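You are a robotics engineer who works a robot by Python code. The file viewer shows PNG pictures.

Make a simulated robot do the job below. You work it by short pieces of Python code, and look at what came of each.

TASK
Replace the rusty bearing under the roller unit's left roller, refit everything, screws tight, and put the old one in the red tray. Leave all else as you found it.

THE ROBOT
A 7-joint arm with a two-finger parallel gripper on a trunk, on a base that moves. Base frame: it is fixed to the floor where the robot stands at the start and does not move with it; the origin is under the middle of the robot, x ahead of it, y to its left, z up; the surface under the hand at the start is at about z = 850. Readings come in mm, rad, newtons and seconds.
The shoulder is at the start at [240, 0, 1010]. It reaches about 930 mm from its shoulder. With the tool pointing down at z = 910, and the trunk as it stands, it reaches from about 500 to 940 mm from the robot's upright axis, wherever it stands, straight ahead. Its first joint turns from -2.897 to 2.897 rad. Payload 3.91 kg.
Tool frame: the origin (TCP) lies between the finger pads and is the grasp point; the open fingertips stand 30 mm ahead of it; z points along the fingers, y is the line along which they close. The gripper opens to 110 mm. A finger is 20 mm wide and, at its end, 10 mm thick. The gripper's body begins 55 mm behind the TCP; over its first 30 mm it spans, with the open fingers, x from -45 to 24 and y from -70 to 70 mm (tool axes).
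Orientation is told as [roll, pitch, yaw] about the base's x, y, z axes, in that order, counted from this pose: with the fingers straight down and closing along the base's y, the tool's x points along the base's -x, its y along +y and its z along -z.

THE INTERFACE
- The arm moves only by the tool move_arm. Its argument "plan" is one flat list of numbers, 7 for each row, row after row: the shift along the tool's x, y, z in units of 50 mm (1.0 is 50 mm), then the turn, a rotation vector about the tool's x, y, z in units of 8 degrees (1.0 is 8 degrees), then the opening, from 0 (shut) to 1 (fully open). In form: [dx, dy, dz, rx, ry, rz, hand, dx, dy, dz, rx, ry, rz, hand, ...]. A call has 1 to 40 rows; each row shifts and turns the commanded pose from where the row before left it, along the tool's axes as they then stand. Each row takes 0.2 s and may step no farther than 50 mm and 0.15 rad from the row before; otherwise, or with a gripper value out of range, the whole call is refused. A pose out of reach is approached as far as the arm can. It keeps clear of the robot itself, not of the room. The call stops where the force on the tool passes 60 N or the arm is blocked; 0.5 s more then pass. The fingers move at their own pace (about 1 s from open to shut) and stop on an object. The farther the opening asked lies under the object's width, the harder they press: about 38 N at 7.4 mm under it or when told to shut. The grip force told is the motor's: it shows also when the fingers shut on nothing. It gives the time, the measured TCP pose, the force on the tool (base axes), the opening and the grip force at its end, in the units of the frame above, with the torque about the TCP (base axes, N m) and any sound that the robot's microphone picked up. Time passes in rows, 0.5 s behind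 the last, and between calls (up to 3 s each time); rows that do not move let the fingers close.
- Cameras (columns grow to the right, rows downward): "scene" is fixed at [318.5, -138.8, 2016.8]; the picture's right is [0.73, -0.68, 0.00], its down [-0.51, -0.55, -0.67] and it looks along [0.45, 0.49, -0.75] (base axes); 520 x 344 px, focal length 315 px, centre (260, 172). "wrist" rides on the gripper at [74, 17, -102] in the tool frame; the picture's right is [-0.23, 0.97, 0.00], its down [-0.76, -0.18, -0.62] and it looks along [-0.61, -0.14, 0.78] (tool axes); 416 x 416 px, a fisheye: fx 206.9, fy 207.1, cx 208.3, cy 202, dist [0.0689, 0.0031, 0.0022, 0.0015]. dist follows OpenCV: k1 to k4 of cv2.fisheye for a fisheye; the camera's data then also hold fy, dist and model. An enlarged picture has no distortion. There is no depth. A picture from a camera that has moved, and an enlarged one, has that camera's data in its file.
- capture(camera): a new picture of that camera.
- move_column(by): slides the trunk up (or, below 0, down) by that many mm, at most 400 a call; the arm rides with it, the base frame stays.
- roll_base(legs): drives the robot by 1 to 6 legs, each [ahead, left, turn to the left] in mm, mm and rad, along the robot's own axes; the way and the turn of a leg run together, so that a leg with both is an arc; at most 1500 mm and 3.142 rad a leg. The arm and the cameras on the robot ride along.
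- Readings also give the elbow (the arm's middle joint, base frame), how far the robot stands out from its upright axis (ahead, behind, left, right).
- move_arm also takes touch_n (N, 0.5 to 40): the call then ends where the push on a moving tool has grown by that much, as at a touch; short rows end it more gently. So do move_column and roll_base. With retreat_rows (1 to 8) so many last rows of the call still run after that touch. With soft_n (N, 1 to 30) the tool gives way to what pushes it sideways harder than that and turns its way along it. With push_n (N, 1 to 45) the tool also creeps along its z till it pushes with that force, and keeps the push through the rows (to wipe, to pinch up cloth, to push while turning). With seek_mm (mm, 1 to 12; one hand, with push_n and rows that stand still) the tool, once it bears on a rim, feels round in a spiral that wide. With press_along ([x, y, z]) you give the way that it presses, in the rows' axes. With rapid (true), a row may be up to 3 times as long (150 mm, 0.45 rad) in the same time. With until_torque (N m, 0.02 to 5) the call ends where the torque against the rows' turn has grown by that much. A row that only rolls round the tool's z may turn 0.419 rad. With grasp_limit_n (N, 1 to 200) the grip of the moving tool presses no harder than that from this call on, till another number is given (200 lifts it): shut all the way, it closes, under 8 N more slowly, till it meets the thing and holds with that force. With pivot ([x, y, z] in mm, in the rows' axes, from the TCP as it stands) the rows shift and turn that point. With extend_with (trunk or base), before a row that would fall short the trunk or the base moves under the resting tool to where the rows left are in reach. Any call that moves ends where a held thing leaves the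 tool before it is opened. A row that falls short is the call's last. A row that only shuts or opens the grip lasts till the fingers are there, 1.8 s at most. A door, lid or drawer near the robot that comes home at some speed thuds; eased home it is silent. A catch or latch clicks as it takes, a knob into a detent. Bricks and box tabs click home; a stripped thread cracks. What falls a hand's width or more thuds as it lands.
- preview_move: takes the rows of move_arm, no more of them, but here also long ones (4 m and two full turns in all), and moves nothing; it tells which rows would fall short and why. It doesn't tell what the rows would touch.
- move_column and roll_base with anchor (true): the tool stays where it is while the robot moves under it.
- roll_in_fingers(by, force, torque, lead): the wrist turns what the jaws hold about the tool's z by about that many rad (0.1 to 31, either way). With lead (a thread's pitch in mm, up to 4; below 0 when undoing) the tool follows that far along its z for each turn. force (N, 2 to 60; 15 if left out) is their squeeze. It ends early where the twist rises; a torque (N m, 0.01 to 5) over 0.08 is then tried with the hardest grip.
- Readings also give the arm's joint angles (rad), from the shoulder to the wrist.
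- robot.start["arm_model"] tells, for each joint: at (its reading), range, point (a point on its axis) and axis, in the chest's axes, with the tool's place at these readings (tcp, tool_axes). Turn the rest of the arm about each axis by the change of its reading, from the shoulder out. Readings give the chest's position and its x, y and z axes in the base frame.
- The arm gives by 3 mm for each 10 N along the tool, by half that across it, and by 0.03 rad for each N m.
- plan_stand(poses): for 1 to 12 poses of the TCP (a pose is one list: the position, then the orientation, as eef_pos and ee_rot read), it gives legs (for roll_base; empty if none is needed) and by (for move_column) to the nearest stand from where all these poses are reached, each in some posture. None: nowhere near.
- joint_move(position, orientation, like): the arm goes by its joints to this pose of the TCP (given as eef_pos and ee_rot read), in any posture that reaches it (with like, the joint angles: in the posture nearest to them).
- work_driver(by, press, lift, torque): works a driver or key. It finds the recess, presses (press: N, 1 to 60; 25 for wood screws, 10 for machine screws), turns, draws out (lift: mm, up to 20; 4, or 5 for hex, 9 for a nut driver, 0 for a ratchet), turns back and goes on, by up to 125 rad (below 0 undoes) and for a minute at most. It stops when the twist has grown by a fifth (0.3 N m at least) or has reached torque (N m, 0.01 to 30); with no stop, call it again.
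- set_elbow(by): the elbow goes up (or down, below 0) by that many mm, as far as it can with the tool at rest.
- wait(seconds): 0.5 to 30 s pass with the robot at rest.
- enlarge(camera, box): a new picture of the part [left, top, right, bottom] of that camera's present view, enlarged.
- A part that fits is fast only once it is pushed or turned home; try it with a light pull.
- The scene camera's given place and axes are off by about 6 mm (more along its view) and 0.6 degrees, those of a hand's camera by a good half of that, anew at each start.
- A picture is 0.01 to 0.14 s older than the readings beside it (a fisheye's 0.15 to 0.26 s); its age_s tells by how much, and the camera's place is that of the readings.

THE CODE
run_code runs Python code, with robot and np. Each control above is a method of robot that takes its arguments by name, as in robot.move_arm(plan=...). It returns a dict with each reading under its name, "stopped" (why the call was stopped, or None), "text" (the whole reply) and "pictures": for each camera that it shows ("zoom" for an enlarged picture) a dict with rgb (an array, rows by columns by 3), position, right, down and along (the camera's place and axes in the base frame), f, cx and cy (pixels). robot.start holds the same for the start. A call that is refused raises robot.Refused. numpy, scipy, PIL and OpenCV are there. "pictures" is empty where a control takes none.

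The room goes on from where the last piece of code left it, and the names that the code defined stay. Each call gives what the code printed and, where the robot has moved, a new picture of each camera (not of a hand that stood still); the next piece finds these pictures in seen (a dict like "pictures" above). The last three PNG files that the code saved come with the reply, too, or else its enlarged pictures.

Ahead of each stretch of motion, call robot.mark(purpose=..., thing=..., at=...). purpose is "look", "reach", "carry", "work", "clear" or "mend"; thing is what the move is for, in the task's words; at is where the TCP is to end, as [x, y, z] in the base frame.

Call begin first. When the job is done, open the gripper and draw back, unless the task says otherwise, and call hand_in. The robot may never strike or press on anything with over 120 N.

Request:
begin()

```text
The code runs in /workdir/runs/start0.
t: 0.0
eef_pos: [553.9, -37.8, 1074.8]
ee_rot: [-0.001, 0.001, 0.0]
force: [-0.5, 0.2, 0.2]
wrist_torque: [-0.02, 0.0, 0.02]
width: 110.3
finger_force: 0.1
joint angles: [-1.143, 2.025, 0.984, 2.112, 0.869, 1.772, 1.958]
elbow: [393.6, 273.7, 1185.4]
trunk travel left (down, up): [-525.0, 157.0]
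robot x, y, heading: [2.2, -1.4, -0.001]
stands out: [601.0, 340.0, 341.0, 340.0]
chest position: [140.4, 0.2, 1010.3]
chest axes: [[1.0, 0.0, 0.0], [0.0, 1.0, 0.0], [0.0, 0.0, 1.0]]
at 0 s; pictures: scene, wrist
```

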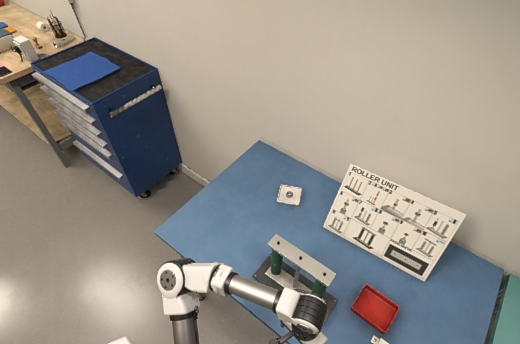

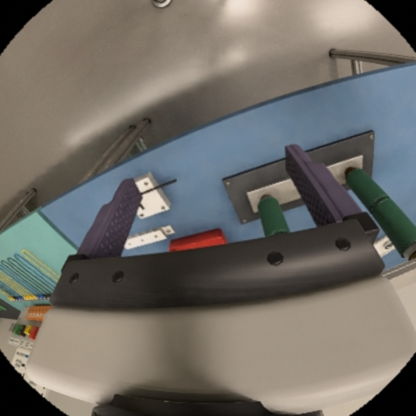

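```python
from PIL import Image
import json
print({k:v for k,v in robot.start.items() if k not in('pictures','text')})
def save(p,name,scale=1):
    im=Image.fromarray(p['rgb'].astype(np.uint8))
    if scale!=1: im=im.resize((int(im.width*scale),int(im.height*scale)),Image.LANCZOS)
    im.save(name)
r=robot.enlarge(camera='scene',box=[315,155,475,290])
print(r['pictures'].keys(), {k:v for k,v in r['pictures']['zoom'].items() if k!='rgb'}, r['pictures']['zoom']['rgb'].shape)
save(r['pictures']['zoom'],'board.png')
r=robot.enlarge(camera='scene',box=[240,220,410,344])
save(r['pictures']['zoom'],'unit.png')
r=robot.enlarge(camera='scene',box=[260,170,320,220])
save(r['pictures']['zoom'],'new.png')
```

```text
{'stopped': None, 't': 0.0, 'eef_pos': [553.9, -37.8, 1074.8], 'ee_rot': [-0.001, 0.001, 0.0], 'force': [-0.5, 0.2, 0.2], 'wrist_torque': [-0.02, 0.0, 0.02], 'width': 110.3, 'finger_force': 0.1, 'joint angles': [-1.143, 2.025, 0.984, 2.112, 0.869, 1.772, 1.958], 'elbow': [393.6, 273.7, 1185.4], 'trunk travel left (down, up)': [-525.0, 157.0], 'robot x, y, heading': [2.2, -1.4, -0.001], 'stands out': [601.0, 340.0, 341.0, 340.0], 'chest position': [140.4, 0.2, 1010.3], 'chest axes': [[1.0, 0.0, 0.0], [0.0, 1.0, 0.0], [0.0, 0.0, 1.0]], 'arm_model': {'at': [-1.14302, 2.02528, 0.98454, 2.11255, 0.86935, 1.77203, 1.95913], 'range': [[-2.86234, 2.86234], [-1.15192, 2.16421], [-2.56563, 2.56563], [0.03491, 2.56563], [-2.86234, 2.86234], [-2.00713, 2.00713], [-3.00197, 3.00197]], 'point': [[100.0, 0.0, 100.0], [100.0, 0.0, 0.0], [140.3, 88.3, 47.4], [257.4, 274.3, 175.6], [323.3, 184.2, 220.9], [414.1, -37.8, 269.7], [414.1, -37.8, 199.7]], 'axis': [[0.0, 0.0, -1.0], [0.9099, -0.4148, 0.0], [0.3727, 0.8175, 0.439], [0.6551, 0.1033, -0.7485], [0.3709, -0.907, 0.1995], [0.9256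, 0.3786, 0.0002], [0.0, 0.0004, -1.0]], 'slides': [False, False, False, False, False, False, False], 'tcp': [414.1, -37.7, 64.7], 'tool_axes': [[-1.0, 0.0, 0.0], [0.0, 1.0, 0.0004], [0.0, 0.0004, -1.0]]}}
dict_keys(['zoom']) {'position': array([ 318.5, -138.8, 2016.8]), 'right': array([ 0.735 , -0.6781,  0.    ]), 'down': array([-0.5058, -0.5483, -0.666 ]), 'along': array([ 0.4516,  0.4895, -0.7459]), 'f': 803.7, 'cx': -84.0, 'cy': 43.3, 'age_s': 0.038} (344, 520, 3)
at 0 s; pictures: board.png, unit.png, new.png
```

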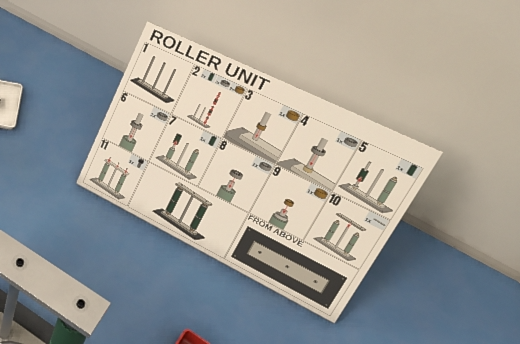

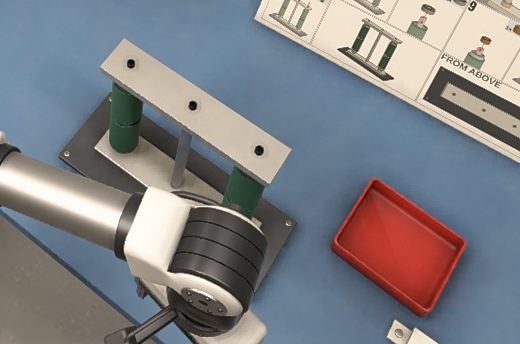

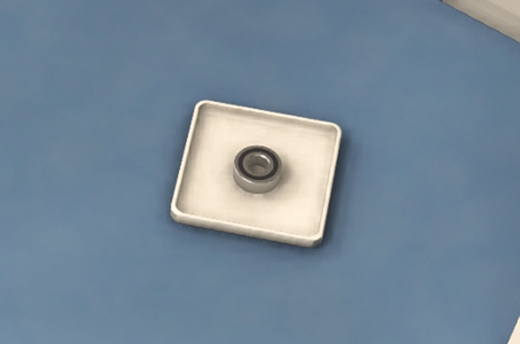

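```python
def zoom(cam,box,name=None,scale=1):
    r=robot.enlarge(camera=cam,box=box); p=r['pictures']['zoom']
    if name: save(p,name,scale)
    return p
zoom('scene',[335,165,400,215],'b1.png',2)
zoom('scene',[385,185,465,240],'b2.png',2)
zoom('scene',[320,195,400,255],'b3.png',2)
```

```text
at 0 s; pictures: b1.png, b2.png, b3.png
```

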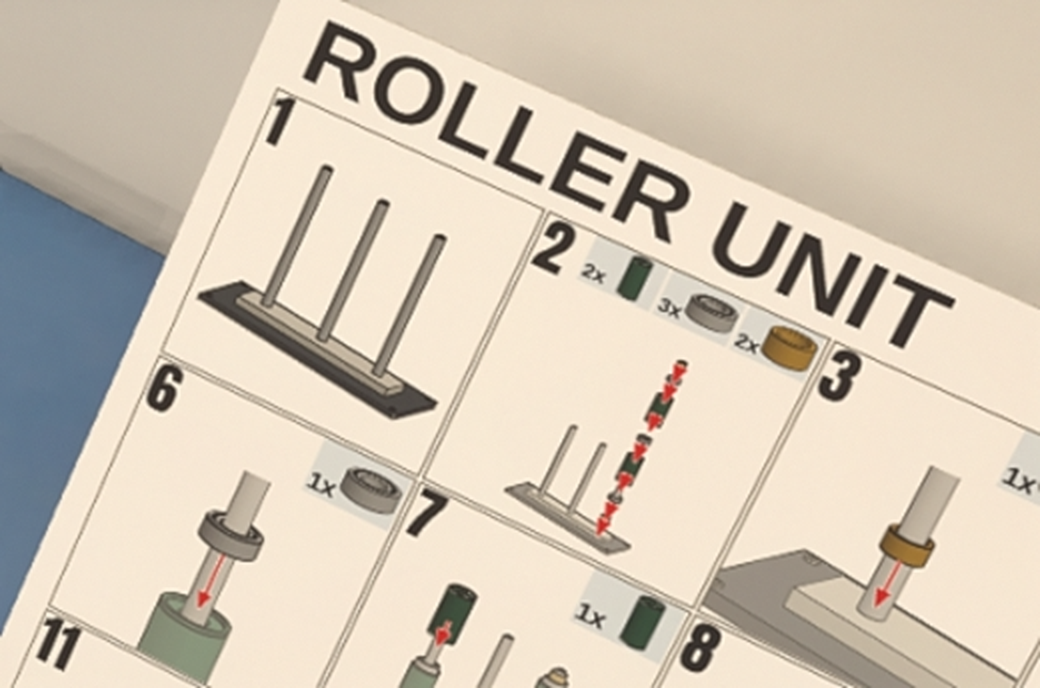

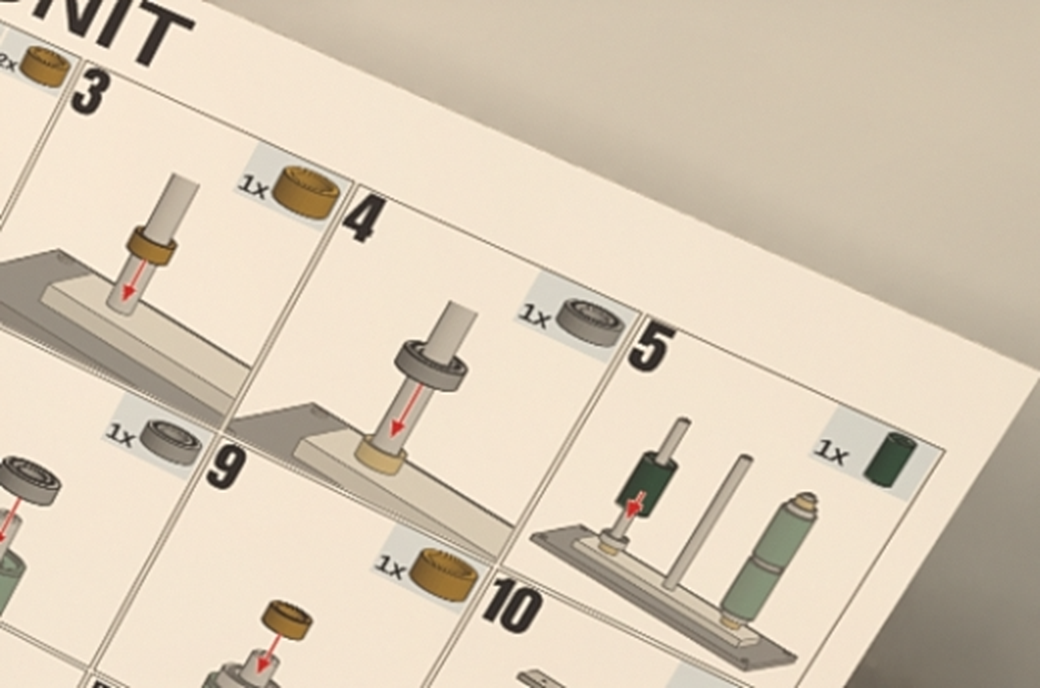

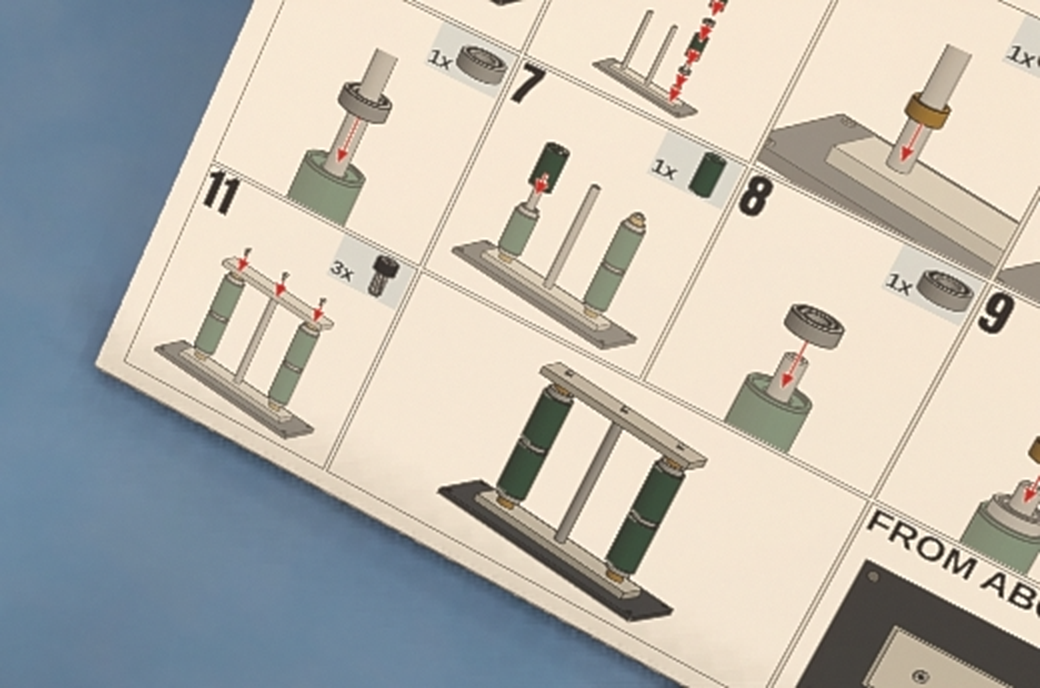

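```python
zoom('scene',[375,215,460,280],'b1.png',2)
zoom('wrist',[110,160,230,280],'b2.png',2)
zoom('wrist',[220,110,416,280],'b3.png',2)
```

```text
at 0 s; pictures: b1.png, b2.png, b3.png
```

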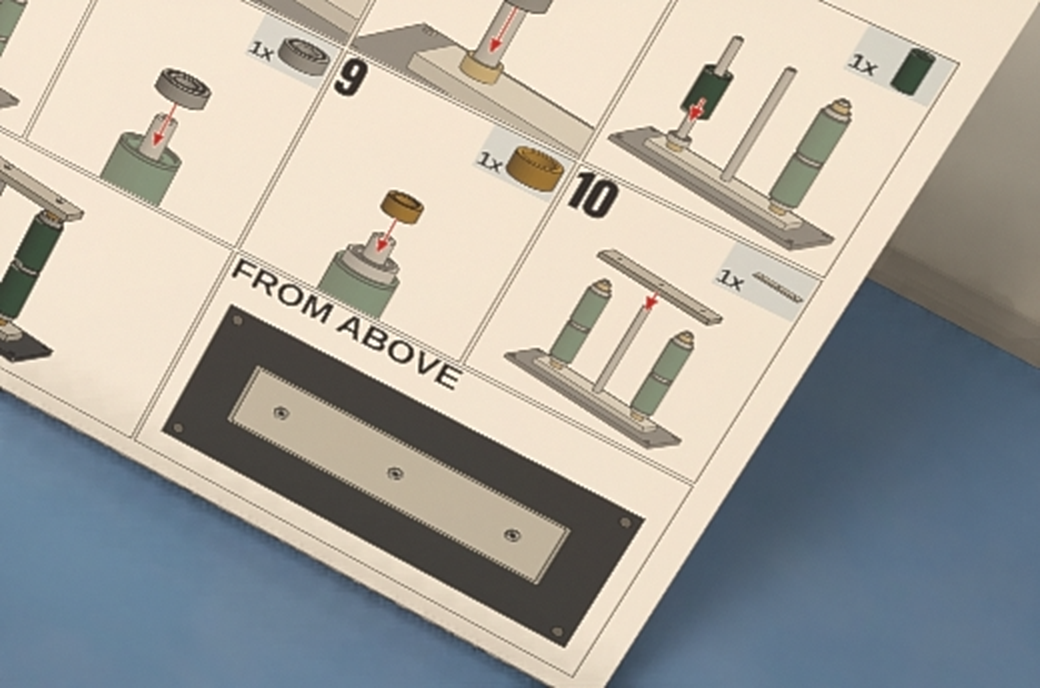

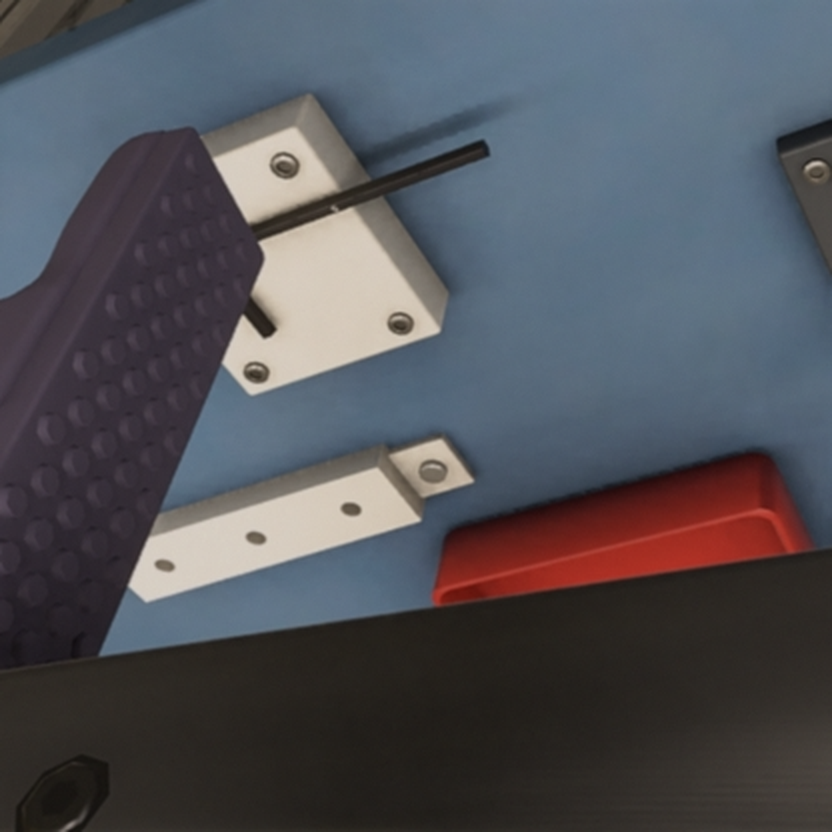

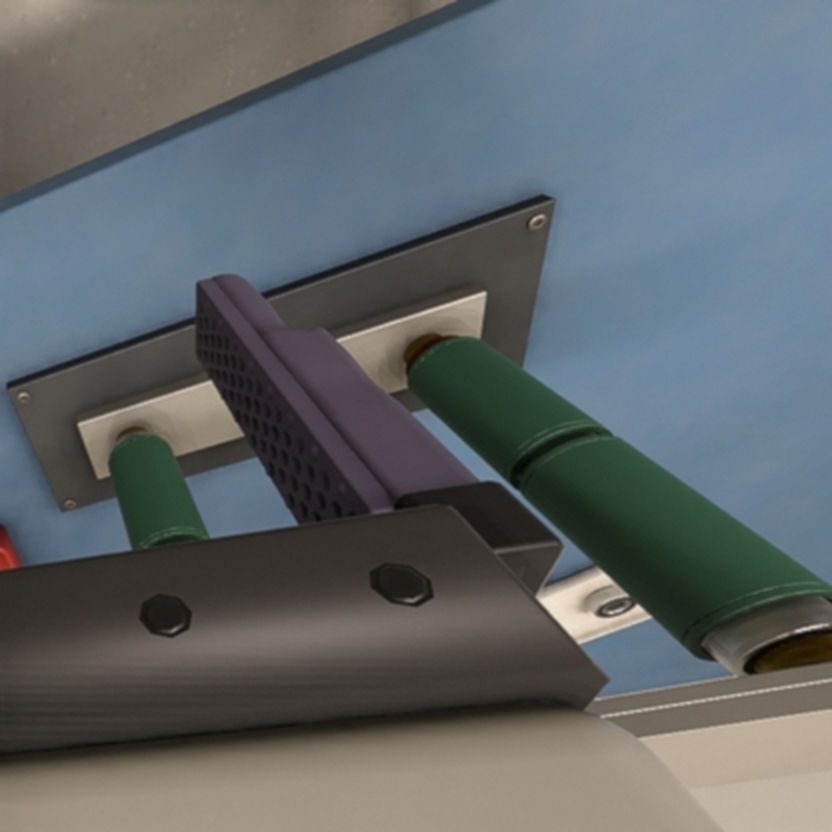

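```python
import cv2
from scipy.spatial.transform import Rotation as Rot
np.set_printoptions(precision=1,suppress=True,linewidth=150)
def ray(p,u,v):
    if p.get('dist') is not None and len(np.ravel(p.get('dist')))>0:
        K=np.array([[p['f'],0,p['cx']],[0,p.get('fy',p['f']),p['cy']],[0,0,1.]])
        x,y=(u-p['cx'])/p['f'],(v-p['cy'])/p.get('fy',p['f'])
        td=np.hypot(x,y); th=td; k=p['dist']
        for i in range(20):
            th=td/(1+k[0]*th**2+k[1]*th**4+k[2]*th**6+k[3]*th**8)
        s=np.sin(th)/max(td,1e-9)
        d=x*s*np.array(p['right'])+y*s*np.array(p['down'])+np.cos(th)*np.array(p['along'])
    else:
        d=(u-p['cx'])/p['f']*np.array(p['right'])+(v-p['cy'])/p['f']*np.array(p['down'])+np.array(p['along'])
    return np.array(p['position'],float),d/np.linalg.norm(d)
def onz(p,u,v,z):
    o,d=ray(p,u,v); return o+d*(z-o[2])/d[2]
def proj(p,X):
    X=np.array(X,float)-np.array(p['position'])
    x,y,z=X@np.array(p['right']),X@np.array(p['down']),X@np.array(p['along'])
    if p.get('dist') is not None and len(np.ravel(p.get('dist')))>0:
        r=np.hypot(x,y); th=np.arctan2(r,z); k=p['dist']
        td=th*(1+k[0]*th**2+k[1]*th**4+k[2]*th**6+k[3]*th**8)
        return np.array([p['cx']+p['f']*td*x/r,p['cy']+p.get('fy',p['f'])*td*y/r])
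    return np.array([p['cx']+p['f']*x/z,p['cy']+p['f']*y/z])
def tri(*rs):
    A=np.zeros((3,3));b=np.zeros(3)
    for o,d in rs:
        M=np.eye(3)-np.outer(d,d);A+=M;b+=M@o
    X=np.linalg.solve(A,b)
    return X,[round(float(np.linalg.norm(np.cross(X-o,d))),2) for o,d in rs]
S0=robot.start['pictures']['scene'];W0=robot.start['pictures']['wrist']
print({k:v for k,v in W0.items() if k!='rgb'})
zu=zoom('scene',[245,225,345,300],'b1.png',2)
zw=zoom('wrist',[220,110,416,280])
zk=zoom('wrist',[110,160,230,280])
print({k:v for k,v in zw.items() if k!='rgb'})
for n,(u,v) in dict(c1=(553,200),c2=(8,385),c3=(62,513),s1=(537,221),s2=(23,398),s3=(69,504),b1=(486,291),b2=(78,422),b3=(97,478),rust=(428,353)).items():
    print(n,onz(zw,u/2,v/2,856))
for n,(u,v) in dict(a=(310,96),b=(448,292),c=(441,330),d=(250,394),h1=(351,509),h2=(256,538),h3=(164,565),tr=(755,455)).items():
    print(n,onz(zk,u/2,v/2,850),onz(zk,u/2,v/2,870))
for n,(u,v) in dict(new=(289.7,194.5),tray=(375,308),t1=(262,141),t2=(155,234),t3=(503,270),bd1=(323,227),bd2=(424,280)).items():
    print(n,onz(S0,u,v,850))
```

```text
{'position': array([ 481.1,  -19.8, 1175.7]), 'right': array([0.2, 1. , 0. ]), 'down': array([ 0.8, -0.2,  0.6]), 'along': array([ 0.6, -0.1, -0.8]), 'f': 206.9, 'cx': 208.3, 'cy': 202.0, 'fy': 207.1, 'dist': array([0.1, 0. , 0. , 0. ]), 'model': 'fisheye', 'age_s': 0.262}
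{'position': array([ 481.1,  -19.8, 1175.7]), 'right': array([0.2, 1. , 0. ]), 'down': array([ 0.8, -0.2,  0.6]), 'along': array([ 0.6, -0.1, -0.8]), 'f': 292.1, 'cx': -16.7, 'cy': 224.1, 'age_s': 0.262}
c1 [636.9 258.8 856. ]
c2 [684.1 -39.6 856. ]
c3 [807.1 -20.6 856. ]
s1 [646.9 254.5 856. ]
s2 [696.2 -31.9 856. ]
s3 [798.8 -14.2 856. ]
b1 [684.  240.2 856. ]
b2 [723.7   1.  856. ]
b3 [777.3   8.8 856. ]
rust [720.2 217.9 856. ]
a [ 641.5 -167.9  850. ] [ 631.7 -158.8  870. ]
b [ 718.5 -153.8  850. ] [ 703.9 -145.6  870. ]
c [ 733.1 -161.4  850. ] [ 717.6 -152.7  870. ]
d [ 745.4 -234.5  850. ] [ 729.1 -221.4  870. ]
h1 [ 807.5 -223.2  850. ] [ 787.5 -210.8  870. ]
h2 [ 814.5 -264.2  850. ] [ 794.  -249.2  870. ]
h3 [ 820.9 -305.2  850. ] [ 800.1 -287.7  870. ]
tr [813.5 -72.8 850. ] [793.1 -69.6 870. ]
new [1031.3  429.6  850. ]
tray [ 884.9 -132.2  850. ]
t1 [1186.1  785.6  850. ]
t2 [461.5 669.6 850. ]
t3 [1372.5 -387.8  850. ]
bd1 [1009.1  211.   850. ]
bd2 [1109.9 -199.7  850. ]
at 0 s; pictures: b1.png
```

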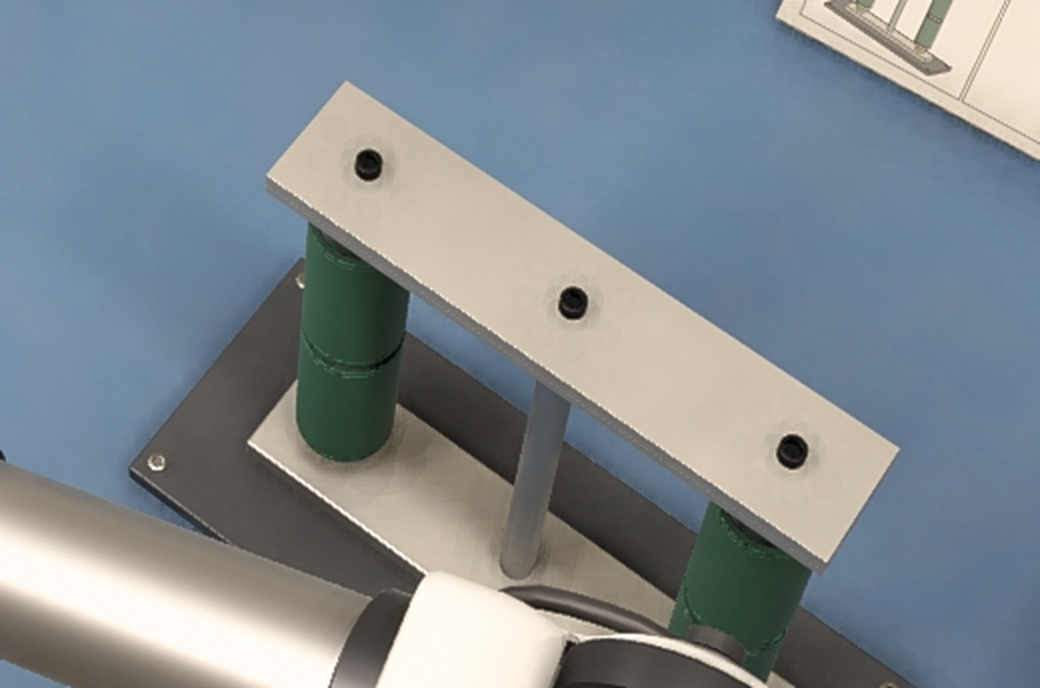

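```python
for n,a,b in [('c1',(129,468),(554,202)),('s1',(156,462),(537,221)),('b1',(248,441),(486,292))]:
    print(n,tri(ray(zu,a[0]/2,a[1]/2),ray(zw,b[0]/2,b[1]/2)))
for z in (1040,1060,1080,1100):
    print(z,[onz(zu,u/2,v/2,z) for u,v in [(368,160),(573,298),(793,448)]],[onz(zu,u/2,v/2,z) for u,v in [(346,81),(266,177),(826,562),(899,448)]])
print(onz(zu,518/2,563/2,870))
z1=zoom('wrist',[340,170,416,290],'b1.png',2)
z2=zoom('scene',[340,310,420,344],'b2.png',2)
z3=zoom('wrist',[0,200,110,340],'b3.png',2)
```

```text
c1 (array([634.2, 248.7, 868. ]), [2.04, 2.04])
s1 (array([643.4, 243.4, 868. ]), [2.82, 2.82])
b1 (array([674.6, 222.2, 876.5]), [3.31, 3.31])
1040 [array([ 735.1,  218.7, 1040. ]), array([ 750.3,  128.2, 1040. ]), array([ 764.9,   37.3, 1040. ])] [array([ 752.9,  248.6, 1040. ]), array([ 701.9,  239.6, 1040. ]), array([ 741.6,    3.6, 1040. ]), array([ 792.3,   12.1, 1040. ])]
1060 [array([ 726.6,  211.4, 1060. ]), array([ 741.5,  122.8, 1060. ]), array([ 755.8,   33.7, 1060. ])] [array([ 744. ,  240.6, 1060. ]), array([ 694. ,  231.9, 1060. ]), array([ 733. ,    0.7, 1060. ]), array([ 782.6,    9. , 1060. ])]
1080 [array([ 718. ,  204.1, 1080. ]), array([ 732.6,  117.3, 1080. ]), array([ 746.7,   30.1, 1080. ])] [array([ 735.1,  232.7, 1080. ]), array([ 686.2,  224.1, 1080. ]), array([ 724.3,   -2.2, 1080. ]), array([ 772.9,    5.9, 1080. ])]
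1100 [array([ 709.5,  196.7, 1100. ]), array([ 723.8,  111.8, 1100. ]), array([ 737.5,   26.5, 1100. ])] [array([ 726.2,  224.8, 1100. ]), array([ 678.3,  216.4, 1100. ]), array([ 715.7,   -5.1, 1100. ]), array([ 763.2,    2.8, 1100. ])]
[724.1 112.  870. ]
at 0 s; pictures: b1.png, b2.png, b3.png
```

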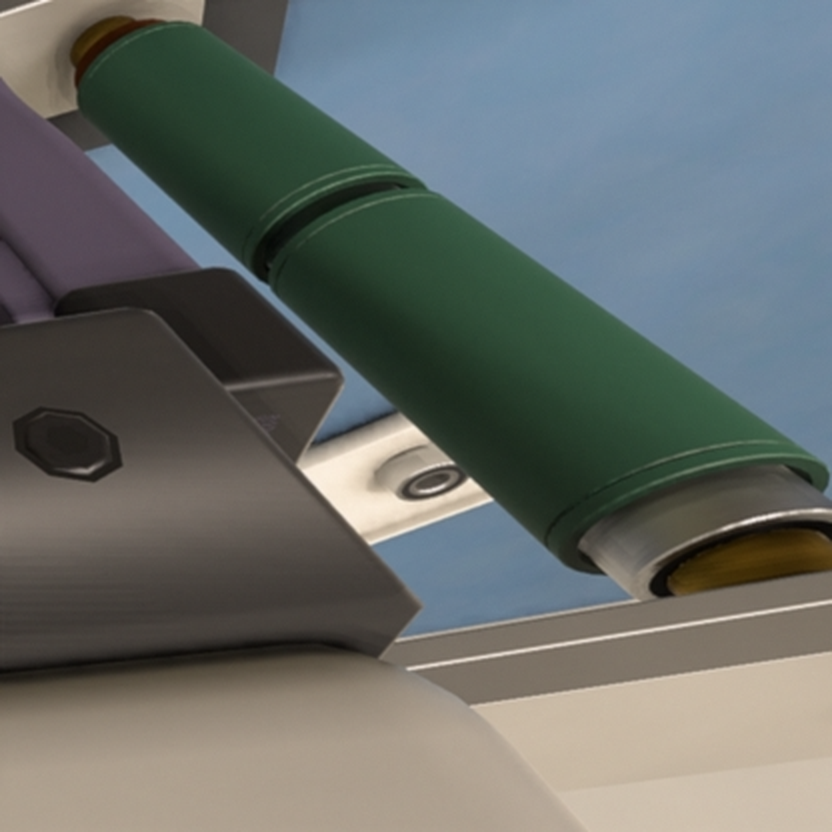

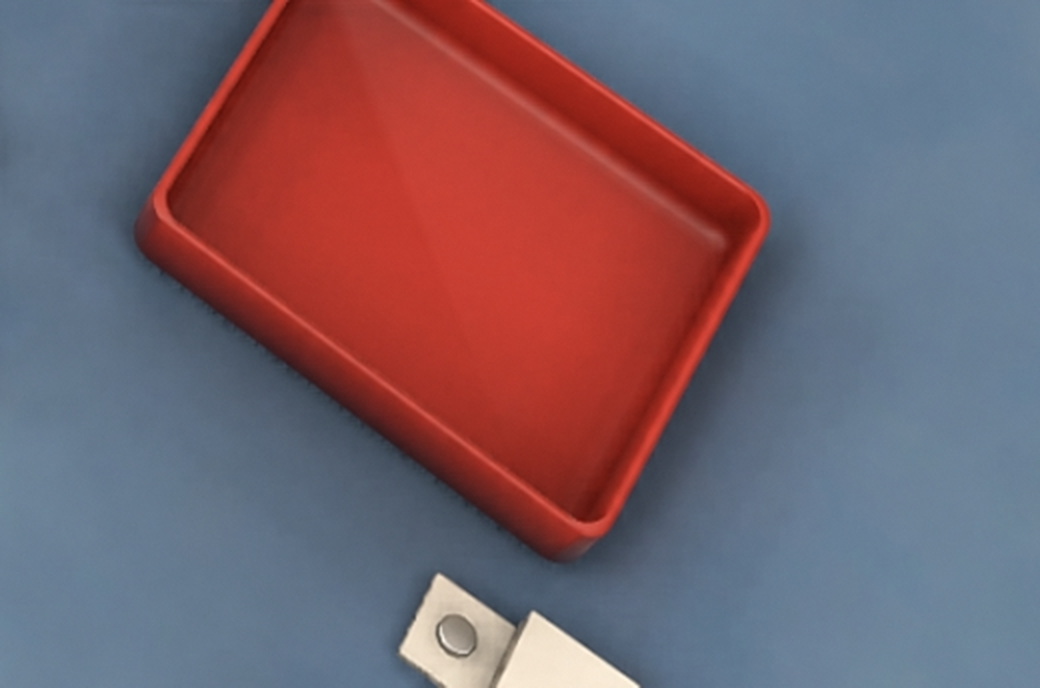

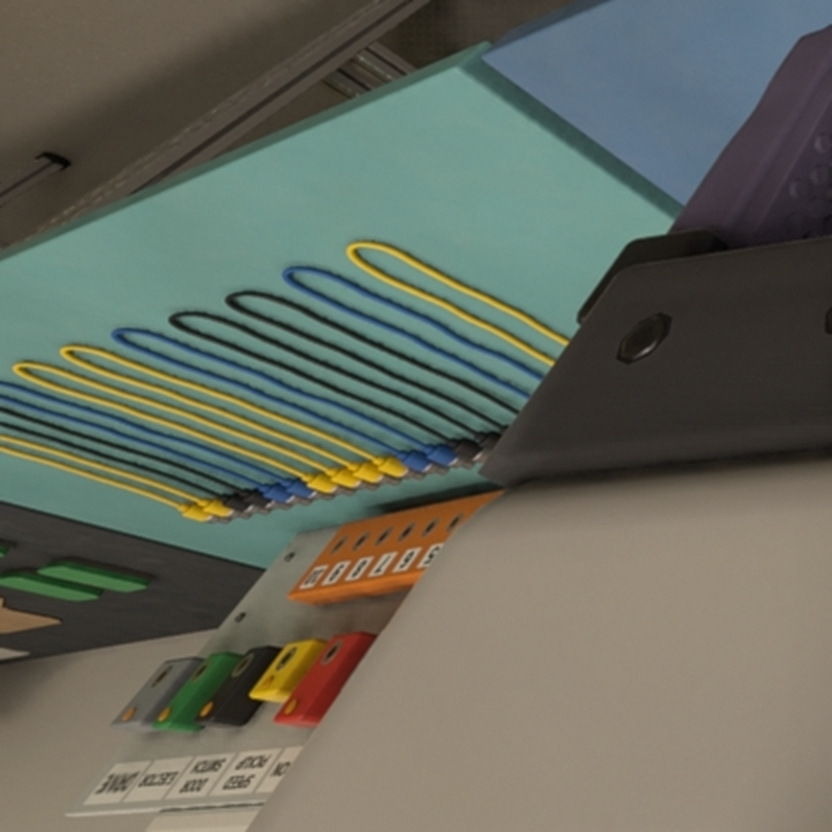

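```python
zk2=zoom('wrist',[125,165,185,225],'b1.png',2)
z2=zoom('scene',[265,232,325,280],'b2.png',2)
print(zk2['rgb'].shape)
```

```text
(416, 416, 3)
at 0 s; pictures: b1.png, b2.png
```

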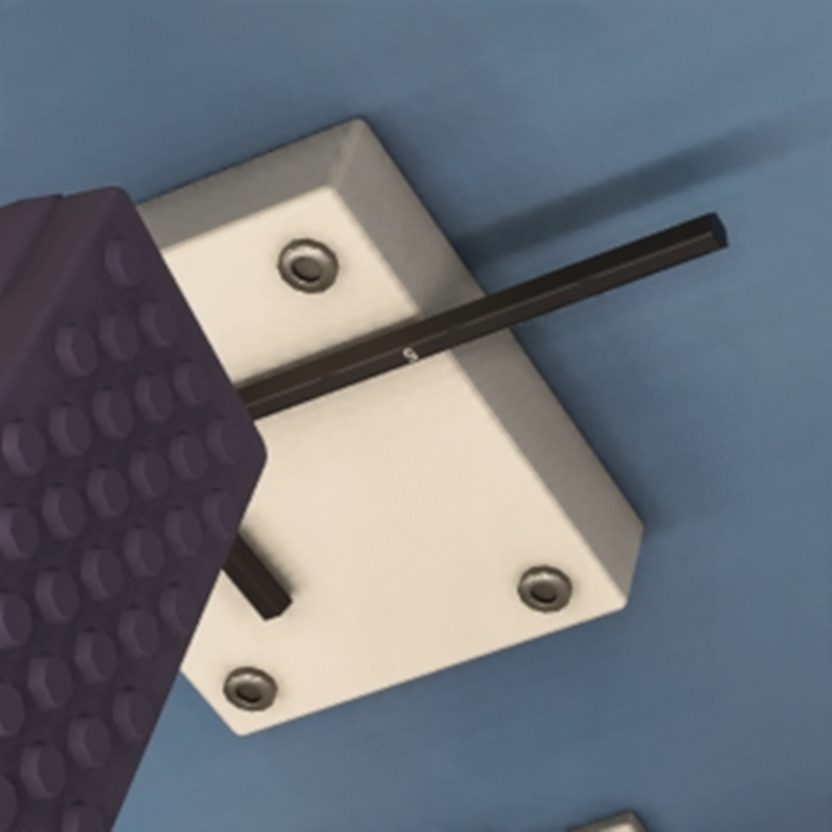

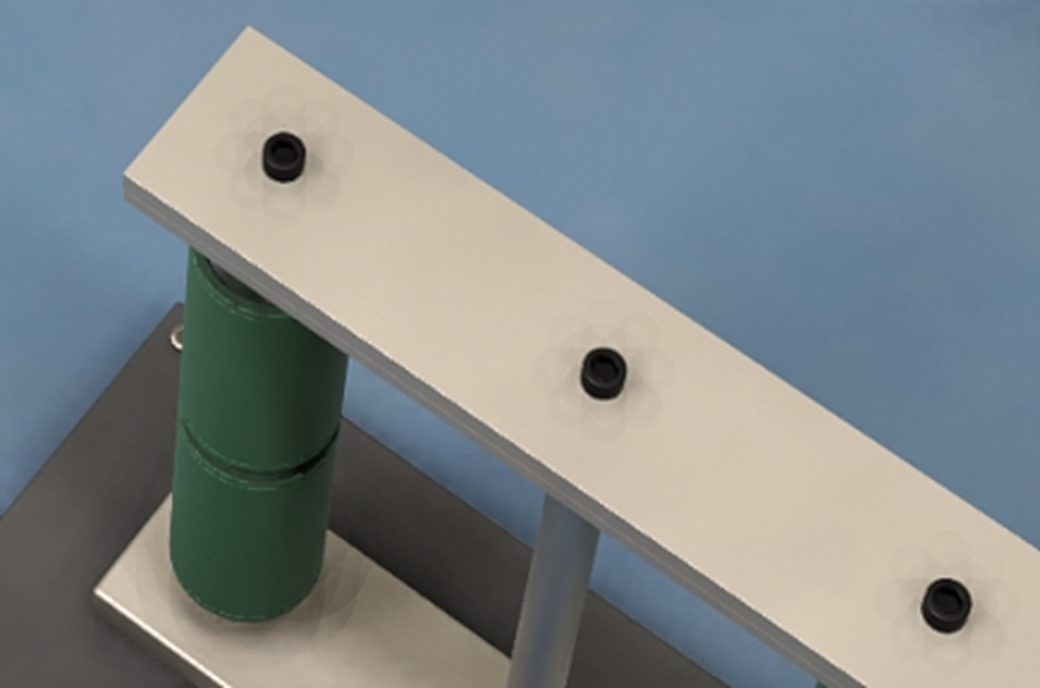

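```python
def height_on(p,u,v,xy):
    o,d=ray(p,u,v); t=((np.array(xy)-o[:2])@d[:2])/(d[:2]@d[:2]); return o+t*d
for a,b in [((358,118),(330,187)),((645,524),(626,604))]:
    B=onz(zk2,a[0]/2,a[1]/2,850); print(B,height_on(zk2,b[0]/2,b[1]/2,B[:2]))
for z in (880,885):
    print([onz(zk2,u/2,v/2,z) for u,v in [(720,230),(245,403),(283,610),(232,545),(240,736)]])
for a,b in [((386,445),(381,457)),((424,499),(421,520))]:
    B=onz(zk,a[0]/2,a[1]/2,850); print(B,height_on(zk,b[0]/2,b[1]/2,B[:2]))
```

```text
[ 640.5 -167.8  850. ] [ 640.7 -167.5  868. ]
[ 718.3 -153.4  850. ] [ 718.3 -153.5  869.3]
[array([ 652.1, -114.9,  880. ]), array([ 663.9, -187.2,  880. ]), array([ 699.7, -197.8,  880. ]), array([ 686.7, -199.7,  880. ]), array([ 721.5, -214.6,  880. ])]
[array([ 649.2, -113.3,  885. ]), array([ 660.8, -184.3,  885. ]), array([ 696. , -194.7,  885. ]), array([ 683.3, -196.7,  885. ]), array([ 717.5, -211.3,  885. ])]
[ 779.  -198.5  850. ] [ 778.7 -199.   856. ]
[ 808.5 -195.2  850. ] [ 808.7 -194.8  860. ]
at 0 s; pictures: none, as the robot has not moved
```

```python
ze=zoom('wrist',[90,80,270,240],'b1.png',2)
zg=zoom('scene',[150,250,340,344],'b2.png',2)
for u,v in [(8,80),(100,37),(190,3)]:
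    print(onz(zk,u/2,v/2,850))
for u,v in [(4,211),(250,106),(495,2)]:
    print(onz(zw,u/2,v/2,850))
for u,v in [(155,234),(200,271),(270,330)]:
    print(onz(S0,u,v,850))
```

```text
[ 617.3 -248.9  850. ]
[ 610.9 -216.8  850. ]
[ 607.1 -187.9  850. ]
[579.  -21.8 850. ]
[557.7 103.9 850. ]
[540.4 207.  850. ]
[461.5 669.6 850. ]
[505.5 406.6 850. ]
[557.9  70.2 850. ]
at 0 s; pictures: b1.png, b2.png
```

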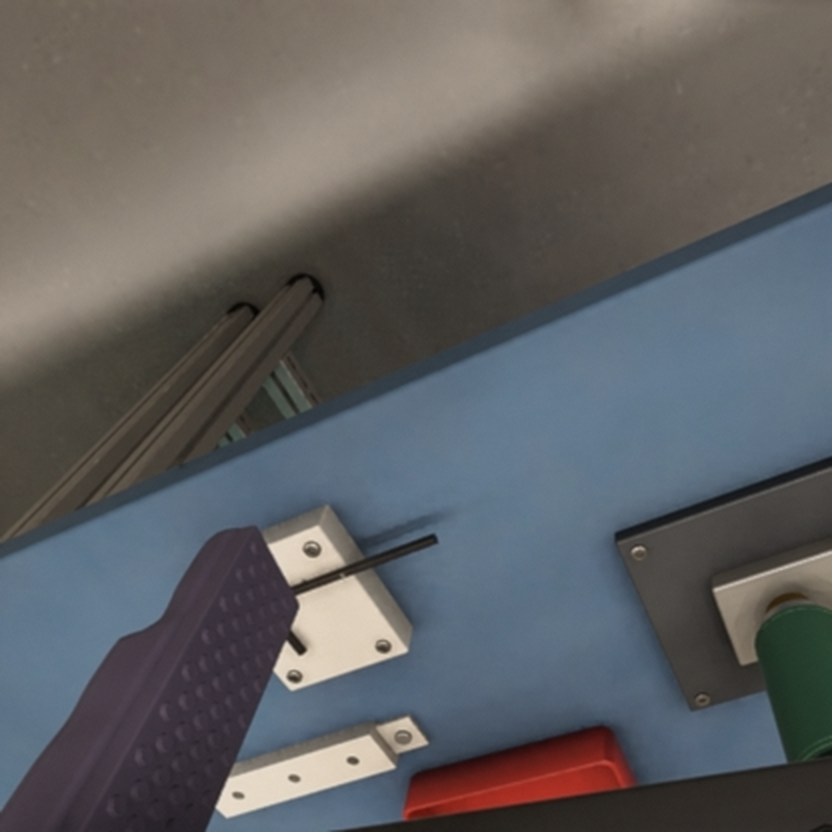

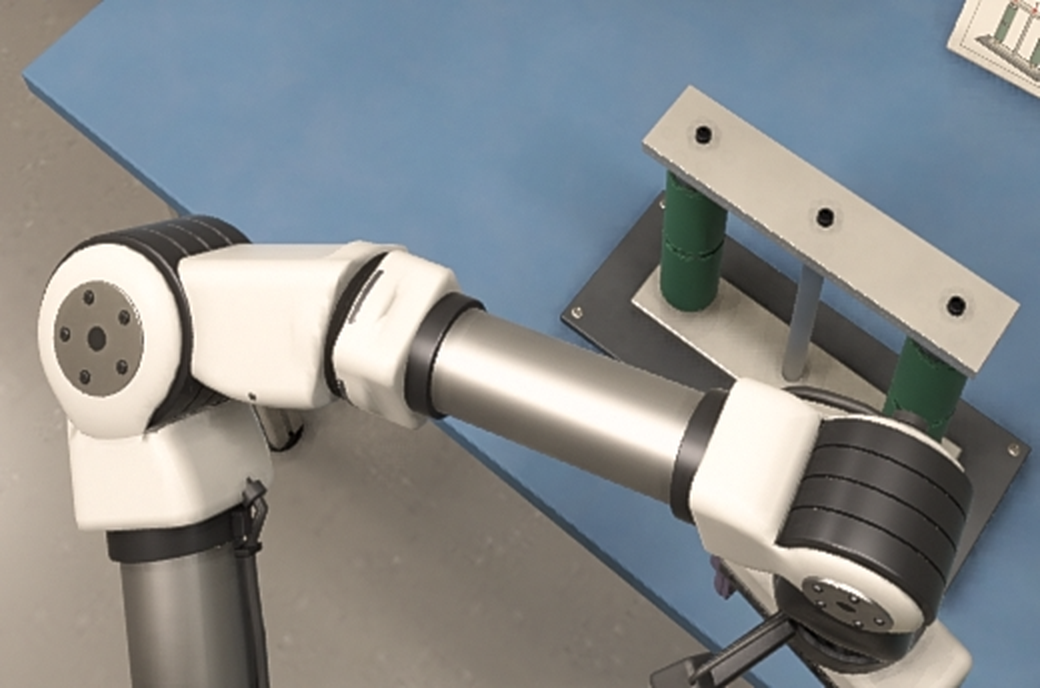

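```python
R0=np.diag([-1.,1,-1])
def Rof(rpy): return Rot.from_euler('xyz',rpy).as_matrix()@R0
def rpy_of(R): return Rot.from_matrix(R@R0.T).as_euler('xyz')
zf=zoom('wrist',[270,130,390,250],'b1.png',2)
zf2=zoom('wrist',[50,165,160,275],'b2.png',2)
```

```text
at 0 s; pictures: b1.png, b2.png
```

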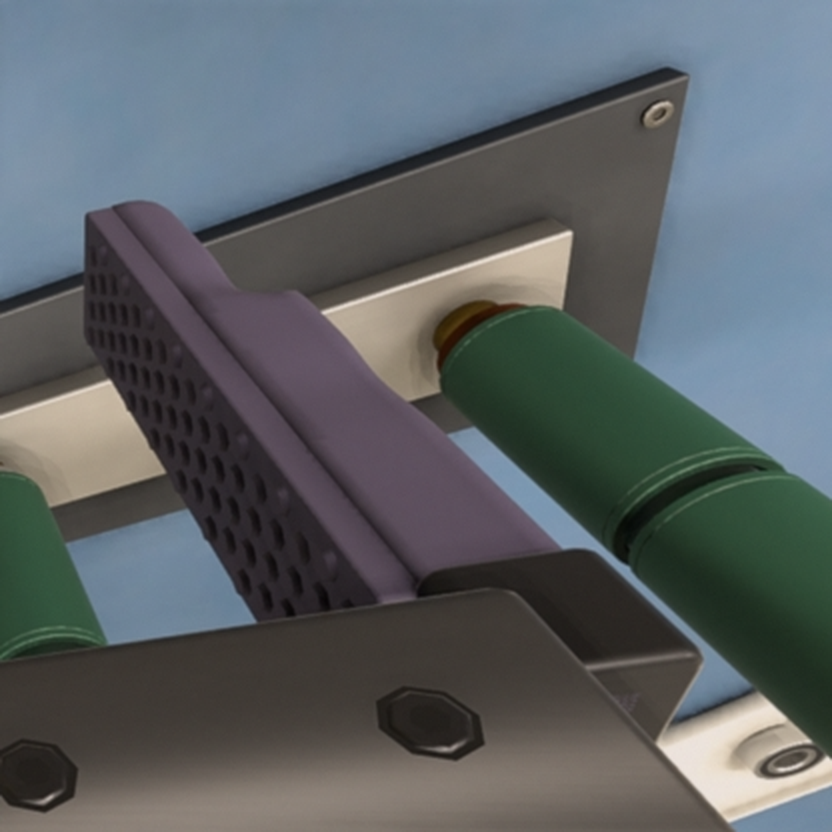

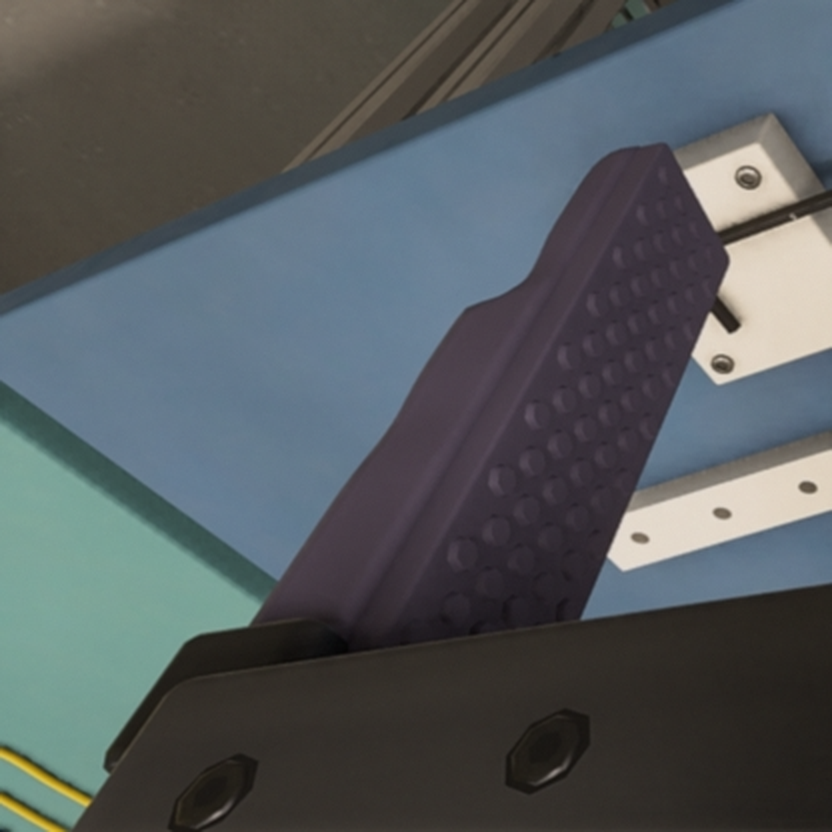

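```python
P_start=np.array(robot.start['eef_pos']);R_start=Rof(robot.start['ee_rot'])
def to_tool_plane(p,u,v,axis,val,P,R):
    o,d=ray(p,u,v); o=R.T@(o-P); d=R.T@d
    return o+d*(val-o[axis])/d[axis]
for u,v in [(86,213),(150,202),(172,213),(238,287),(298,291),(385,387),(555,548),(380,602),(420,590),(590,550),(700,655)]:
    print((u,v),to_tool_plane(zf,u/2,v/2,0,10,P_start,R_start))
print('inner',[to_tool_plane(zf,u/2,v/2,1,55,P_start,R_start) for u,v in [(86,213),(84,335),(380,602),(260,620)]])
for u,v in [(665,144),(612,153),(530,275),(468,308),(395,425),(255,620),(375,647)]:
    print((u,v),to_tool_plane(zf2,u/2,v/2,0,10,P_start,R_start))
print('inner',[to_tool_plane(zf2,u/2,v/2,1,-55,P_start,R_start) for u,v in [(665,144),(729,260),(375,647),(580,620)]])
print(R_start.T@(W0['position']-P_start), R_start.T@W0['right'],R_start.T@W0['along'])
```

```text
(86, 213) [10.  56.6 25.3]
(150, 202) [10.  64.6 24.5]
(172, 213) [10.  65.8 20.2]
(238, 287) [10.  65.4 -0.3]
(298, 291) [10.  70.3 -3.5]
(385, 387) [ 10.   69.4 -22.6]
(555, 548) [ 10.   69.8 -45.4]
(380, 602) [ 10.   56.1 -48. ]
(420, 590) [ 10.   59.2 -47.5]
(590, 550) [ 10.   71.7 -46.1]
(700, 655) [ 10.   71.6 -56.6]
inner [array([12.5, 55. , 20.2]), array([-5.8, 55. , 20.4]), array([ 11.8,  55. , -49.5]), array([ -5.9,  55. , -34.6])]
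(665, 144) [ 10.  -53.6  24.8]
(612, 153) [ 10.  -61.   25.4]
(530, 275) [ 10.  -61.9   0.8]
(468, 308) [ 10.  -67.5  -3.3]
(395, 425) [ 10.  -66.9 -21. ]
(255, 620) [ 10.  -68.  -42.9]
(375, 647) [ 10.  -54.5 -47.5]
inner [array([  8.7, -55. ,  27.4]), array([-10.4, -55. ,  27.5]), array([  9.5, -55. , -47.1]), array([-10.5, -55. , -30.7])]
[  72.9   17.9 -100.8] [-0.2  1.  -0. ] [-0.6 -0.1  0.8]
at 0 s; pictures: none, as the robot has not moved
```

```python
from scipy.interpolate import PchipInterpolator, CubicSpline
from scipy.spatial.transform import Slerp
TH=np.radians(9.5)
e1=np.array([np.cos(TH),np.sin(TH),0]);e2=np.array([-np.sin(TH),np.cos(TH),0]);e3=np.array([0,0,1.])
class St: pass
st=St(); st.r=robot.start; st.P=P_start.copy(); st.R=R_start.copy(); st.g=1.0
def upd(r):
    st.r=r; st.P=np.array(r['eef_pos'],float); st.R=Rof(r['ee_rot'])
    if r.get('pictures') and 'wrist' in r['pictures']: st.W=r['pictures']['wrist']
    return r
def show(r=None):
    r=r or st.r
    print('stop:',r['stopped'],'| t',r['t'],'pos',r['eef_pos'],'rot',r['ee_rot'],'F',r['force'],'T',r['wrist_torque'],'w',r['width'],'ff',r['finger_force'],'q',r['joint angles'],'elbow',r['elbow'])
def rows_from(poses,P=None,R=None):
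    P=st.P if P is None else P; R=st.R if R is None else R
    out=[]
    for p,Rn,g in poses:
        d=R.T@(np.array(p)-P); rv=Rot.from_matrix(R.T@Rn).as_rotvec()
        out+=list(d/50)+list(np.degrees(rv)/8)+[float(np.clip(g,0,1))]
        P=np.array(p,float);R=Rn
    return [float(x) for x in out]
def path(wps,v=40,w=0.12,blend=25,P=None,R=None,g=None,nmin=2,ease=2.0):
    """smooth path through waypoints (p,R,g); corners rounded; v mm/row, w rad/row"""
    P=st.P if P is None else P; R=st.R if R is None else R; g=st.g if g is None else g
    pts=[(np.array(P,float),R,g)]+[(np.array(p,float),Rn,gg) for p,Rn,gg in wps]
    # dense samples in 'row time'
    T=[0]
    for a,b in zip(pts[:-1],pts[1:]):
        ang=np.linalg.norm(Rot.from_matrix(a[1].T@b[1]).as_rotvec())
        T.append(T[-1]+max(np.linalg.norm(b[0]-a[0])/v,ang/w,1e-3))
    T=np.array(T); sl=Slerp(T,Rot.from_matrix([p[1] for p in pts])); PP=np.array([p[0] for p in pts]); G=[p[2] for p in pts]
    def pos(t):
        for i in range(1,len(T)-1):
            la=np.linalg.norm(PP[i]-PP[i-1]);lb=np.linalg.norm(PP[i+1]-PP[i])
            fa=min(0.5,blend/max(la,1e-6));fb=min(0.5,blend/max(lb,1e-6))
            ta=T[i]-fa*(T[i]-T[i-1]);tb=T[i]+fb*(T[i+1]-T[i])
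            if ta<t<tb:
                s=(t-ta)/(tb-ta);A=PP[i]+(PP[i-1]-PP[i])*fa;B=PP[i]+(PP[i+1]-PP[i])*fb
                return (1-s)**2*A+2*s*(1-s)*PP[i]+s*s*B
        return np.array([np.interp(t,T,PP[:,k]) for k in range(3)])
    n=max(nmin,int(np.ceil(T[-1]+ease)))
    while True:
        wt=np.array([min(1,(i+0.7)/(ease+0.7),(n-i-0.4)/(ease+1.0)) if ease>0 else 1 for i in range(n)])
        if T[-1]/wt.sum()*wt.max()<=1.05: break
        n+=1
    ts=np.minimum(np.cumsum(wt)/wt.sum()*T[-1],T[-1])
    return [(pos(t),sl([t]).as_matrix()[0],float(np.interp(t,T,G))) for t in ts]
def run(poses,hold=0,**kw):
    poses=list(poses)+[poses[-1]]*hold
    r=robot.move_arm(plan=rows_from(poses),**kw); st.g=poses[-1][2]; st.aim=poses[-1]; upd(r); show(r); return r
def prev(poses,**kw):
    r=robot.preview_move(plan=rows_from(poses,**kw)); print(r['text']); return r
def Rax(z,x):
    z=np.array(z,float);z/=np.linalg.norm(z);x=np.array(x,float);x=x-z*(x@z);x/=np.linalg.norm(x)
    return np.column_stack([x,np.cross(z,x),z])
def Rdown(yaw_deg): return Rof([0,0,np.radians(yaw_deg)])
Rk=Rax(e1,-e2)
print([onz(zk2,u/2,v/2,872) for u,v in [(720,230),(245,403),(283,610),(232,545)]], onz(zk2,440/2,345/2,869))
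keyg=np.array([660.,-135,872])
pre=keyg-e1*75+e3*25
Rm=Slerp([0,1],Rot.from_matrix([st.R,Rk]))([0.7]).as_matrix()[0]
ps=path([(np.array([575,-125,980.]),Rm,0.5),(pre,Rk,0.14)],v=35,w=0.13,blend=60)
print(len(ps)); r=prev(ps); print({k:v for k,v in r.items() if k not in ('text','pictures')})
r=prev(ps+path([(keyg-e1*15,Rk,0.14)],P=pre,R=Rk,g=0.14))
```

```text
[array([ 656.8, -117.5,  872. ]), array([ 668.9, -191.7,  872. ]), array([ 705.6, -202.6,  872. ]), array([ 692.3, -204.6,  872. ])] [ 667.6 -162.6  869. ]
19
would fall short: row 8, 9, 10, 11, 12, 13, 14, 15, 16, 17, 18, 19 (row 8: joint 4 at its end (1 is at the shoulder); short by 6.0 mm and 0.052 rad; the last pose is in reach with the trunk moved by -300.0 mm; with extend_with the robot looks for a place from which the rows are in reach)
{'stopped': None, 'would fall short': 'row 8, 9, 10, 11, 12, 13, 14, 15, 16, 17, 18, 19 (row 8: joint 4 at its end (1 is at the shoulder); short by 6.0 mm and 0.052 rad; the last pose is in reach with the trunk moved by -300.0 mm; with extend_with the robot looks for a place from which the rows are in reach)'}
would fall short: row 8, 9, 10, 11, 12, 13, 14, 15, 16, 17, 18, 19, 21, 22 (row 8: joint 4 at its end (1 is at the shoulder); short by 6.0 mm and 0.052 rad; another posture of the arm reaches the last pose; with extend_with the robot looks for a place from which the rows are in reach)
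at 0 s; pictures: scene, wrist
```

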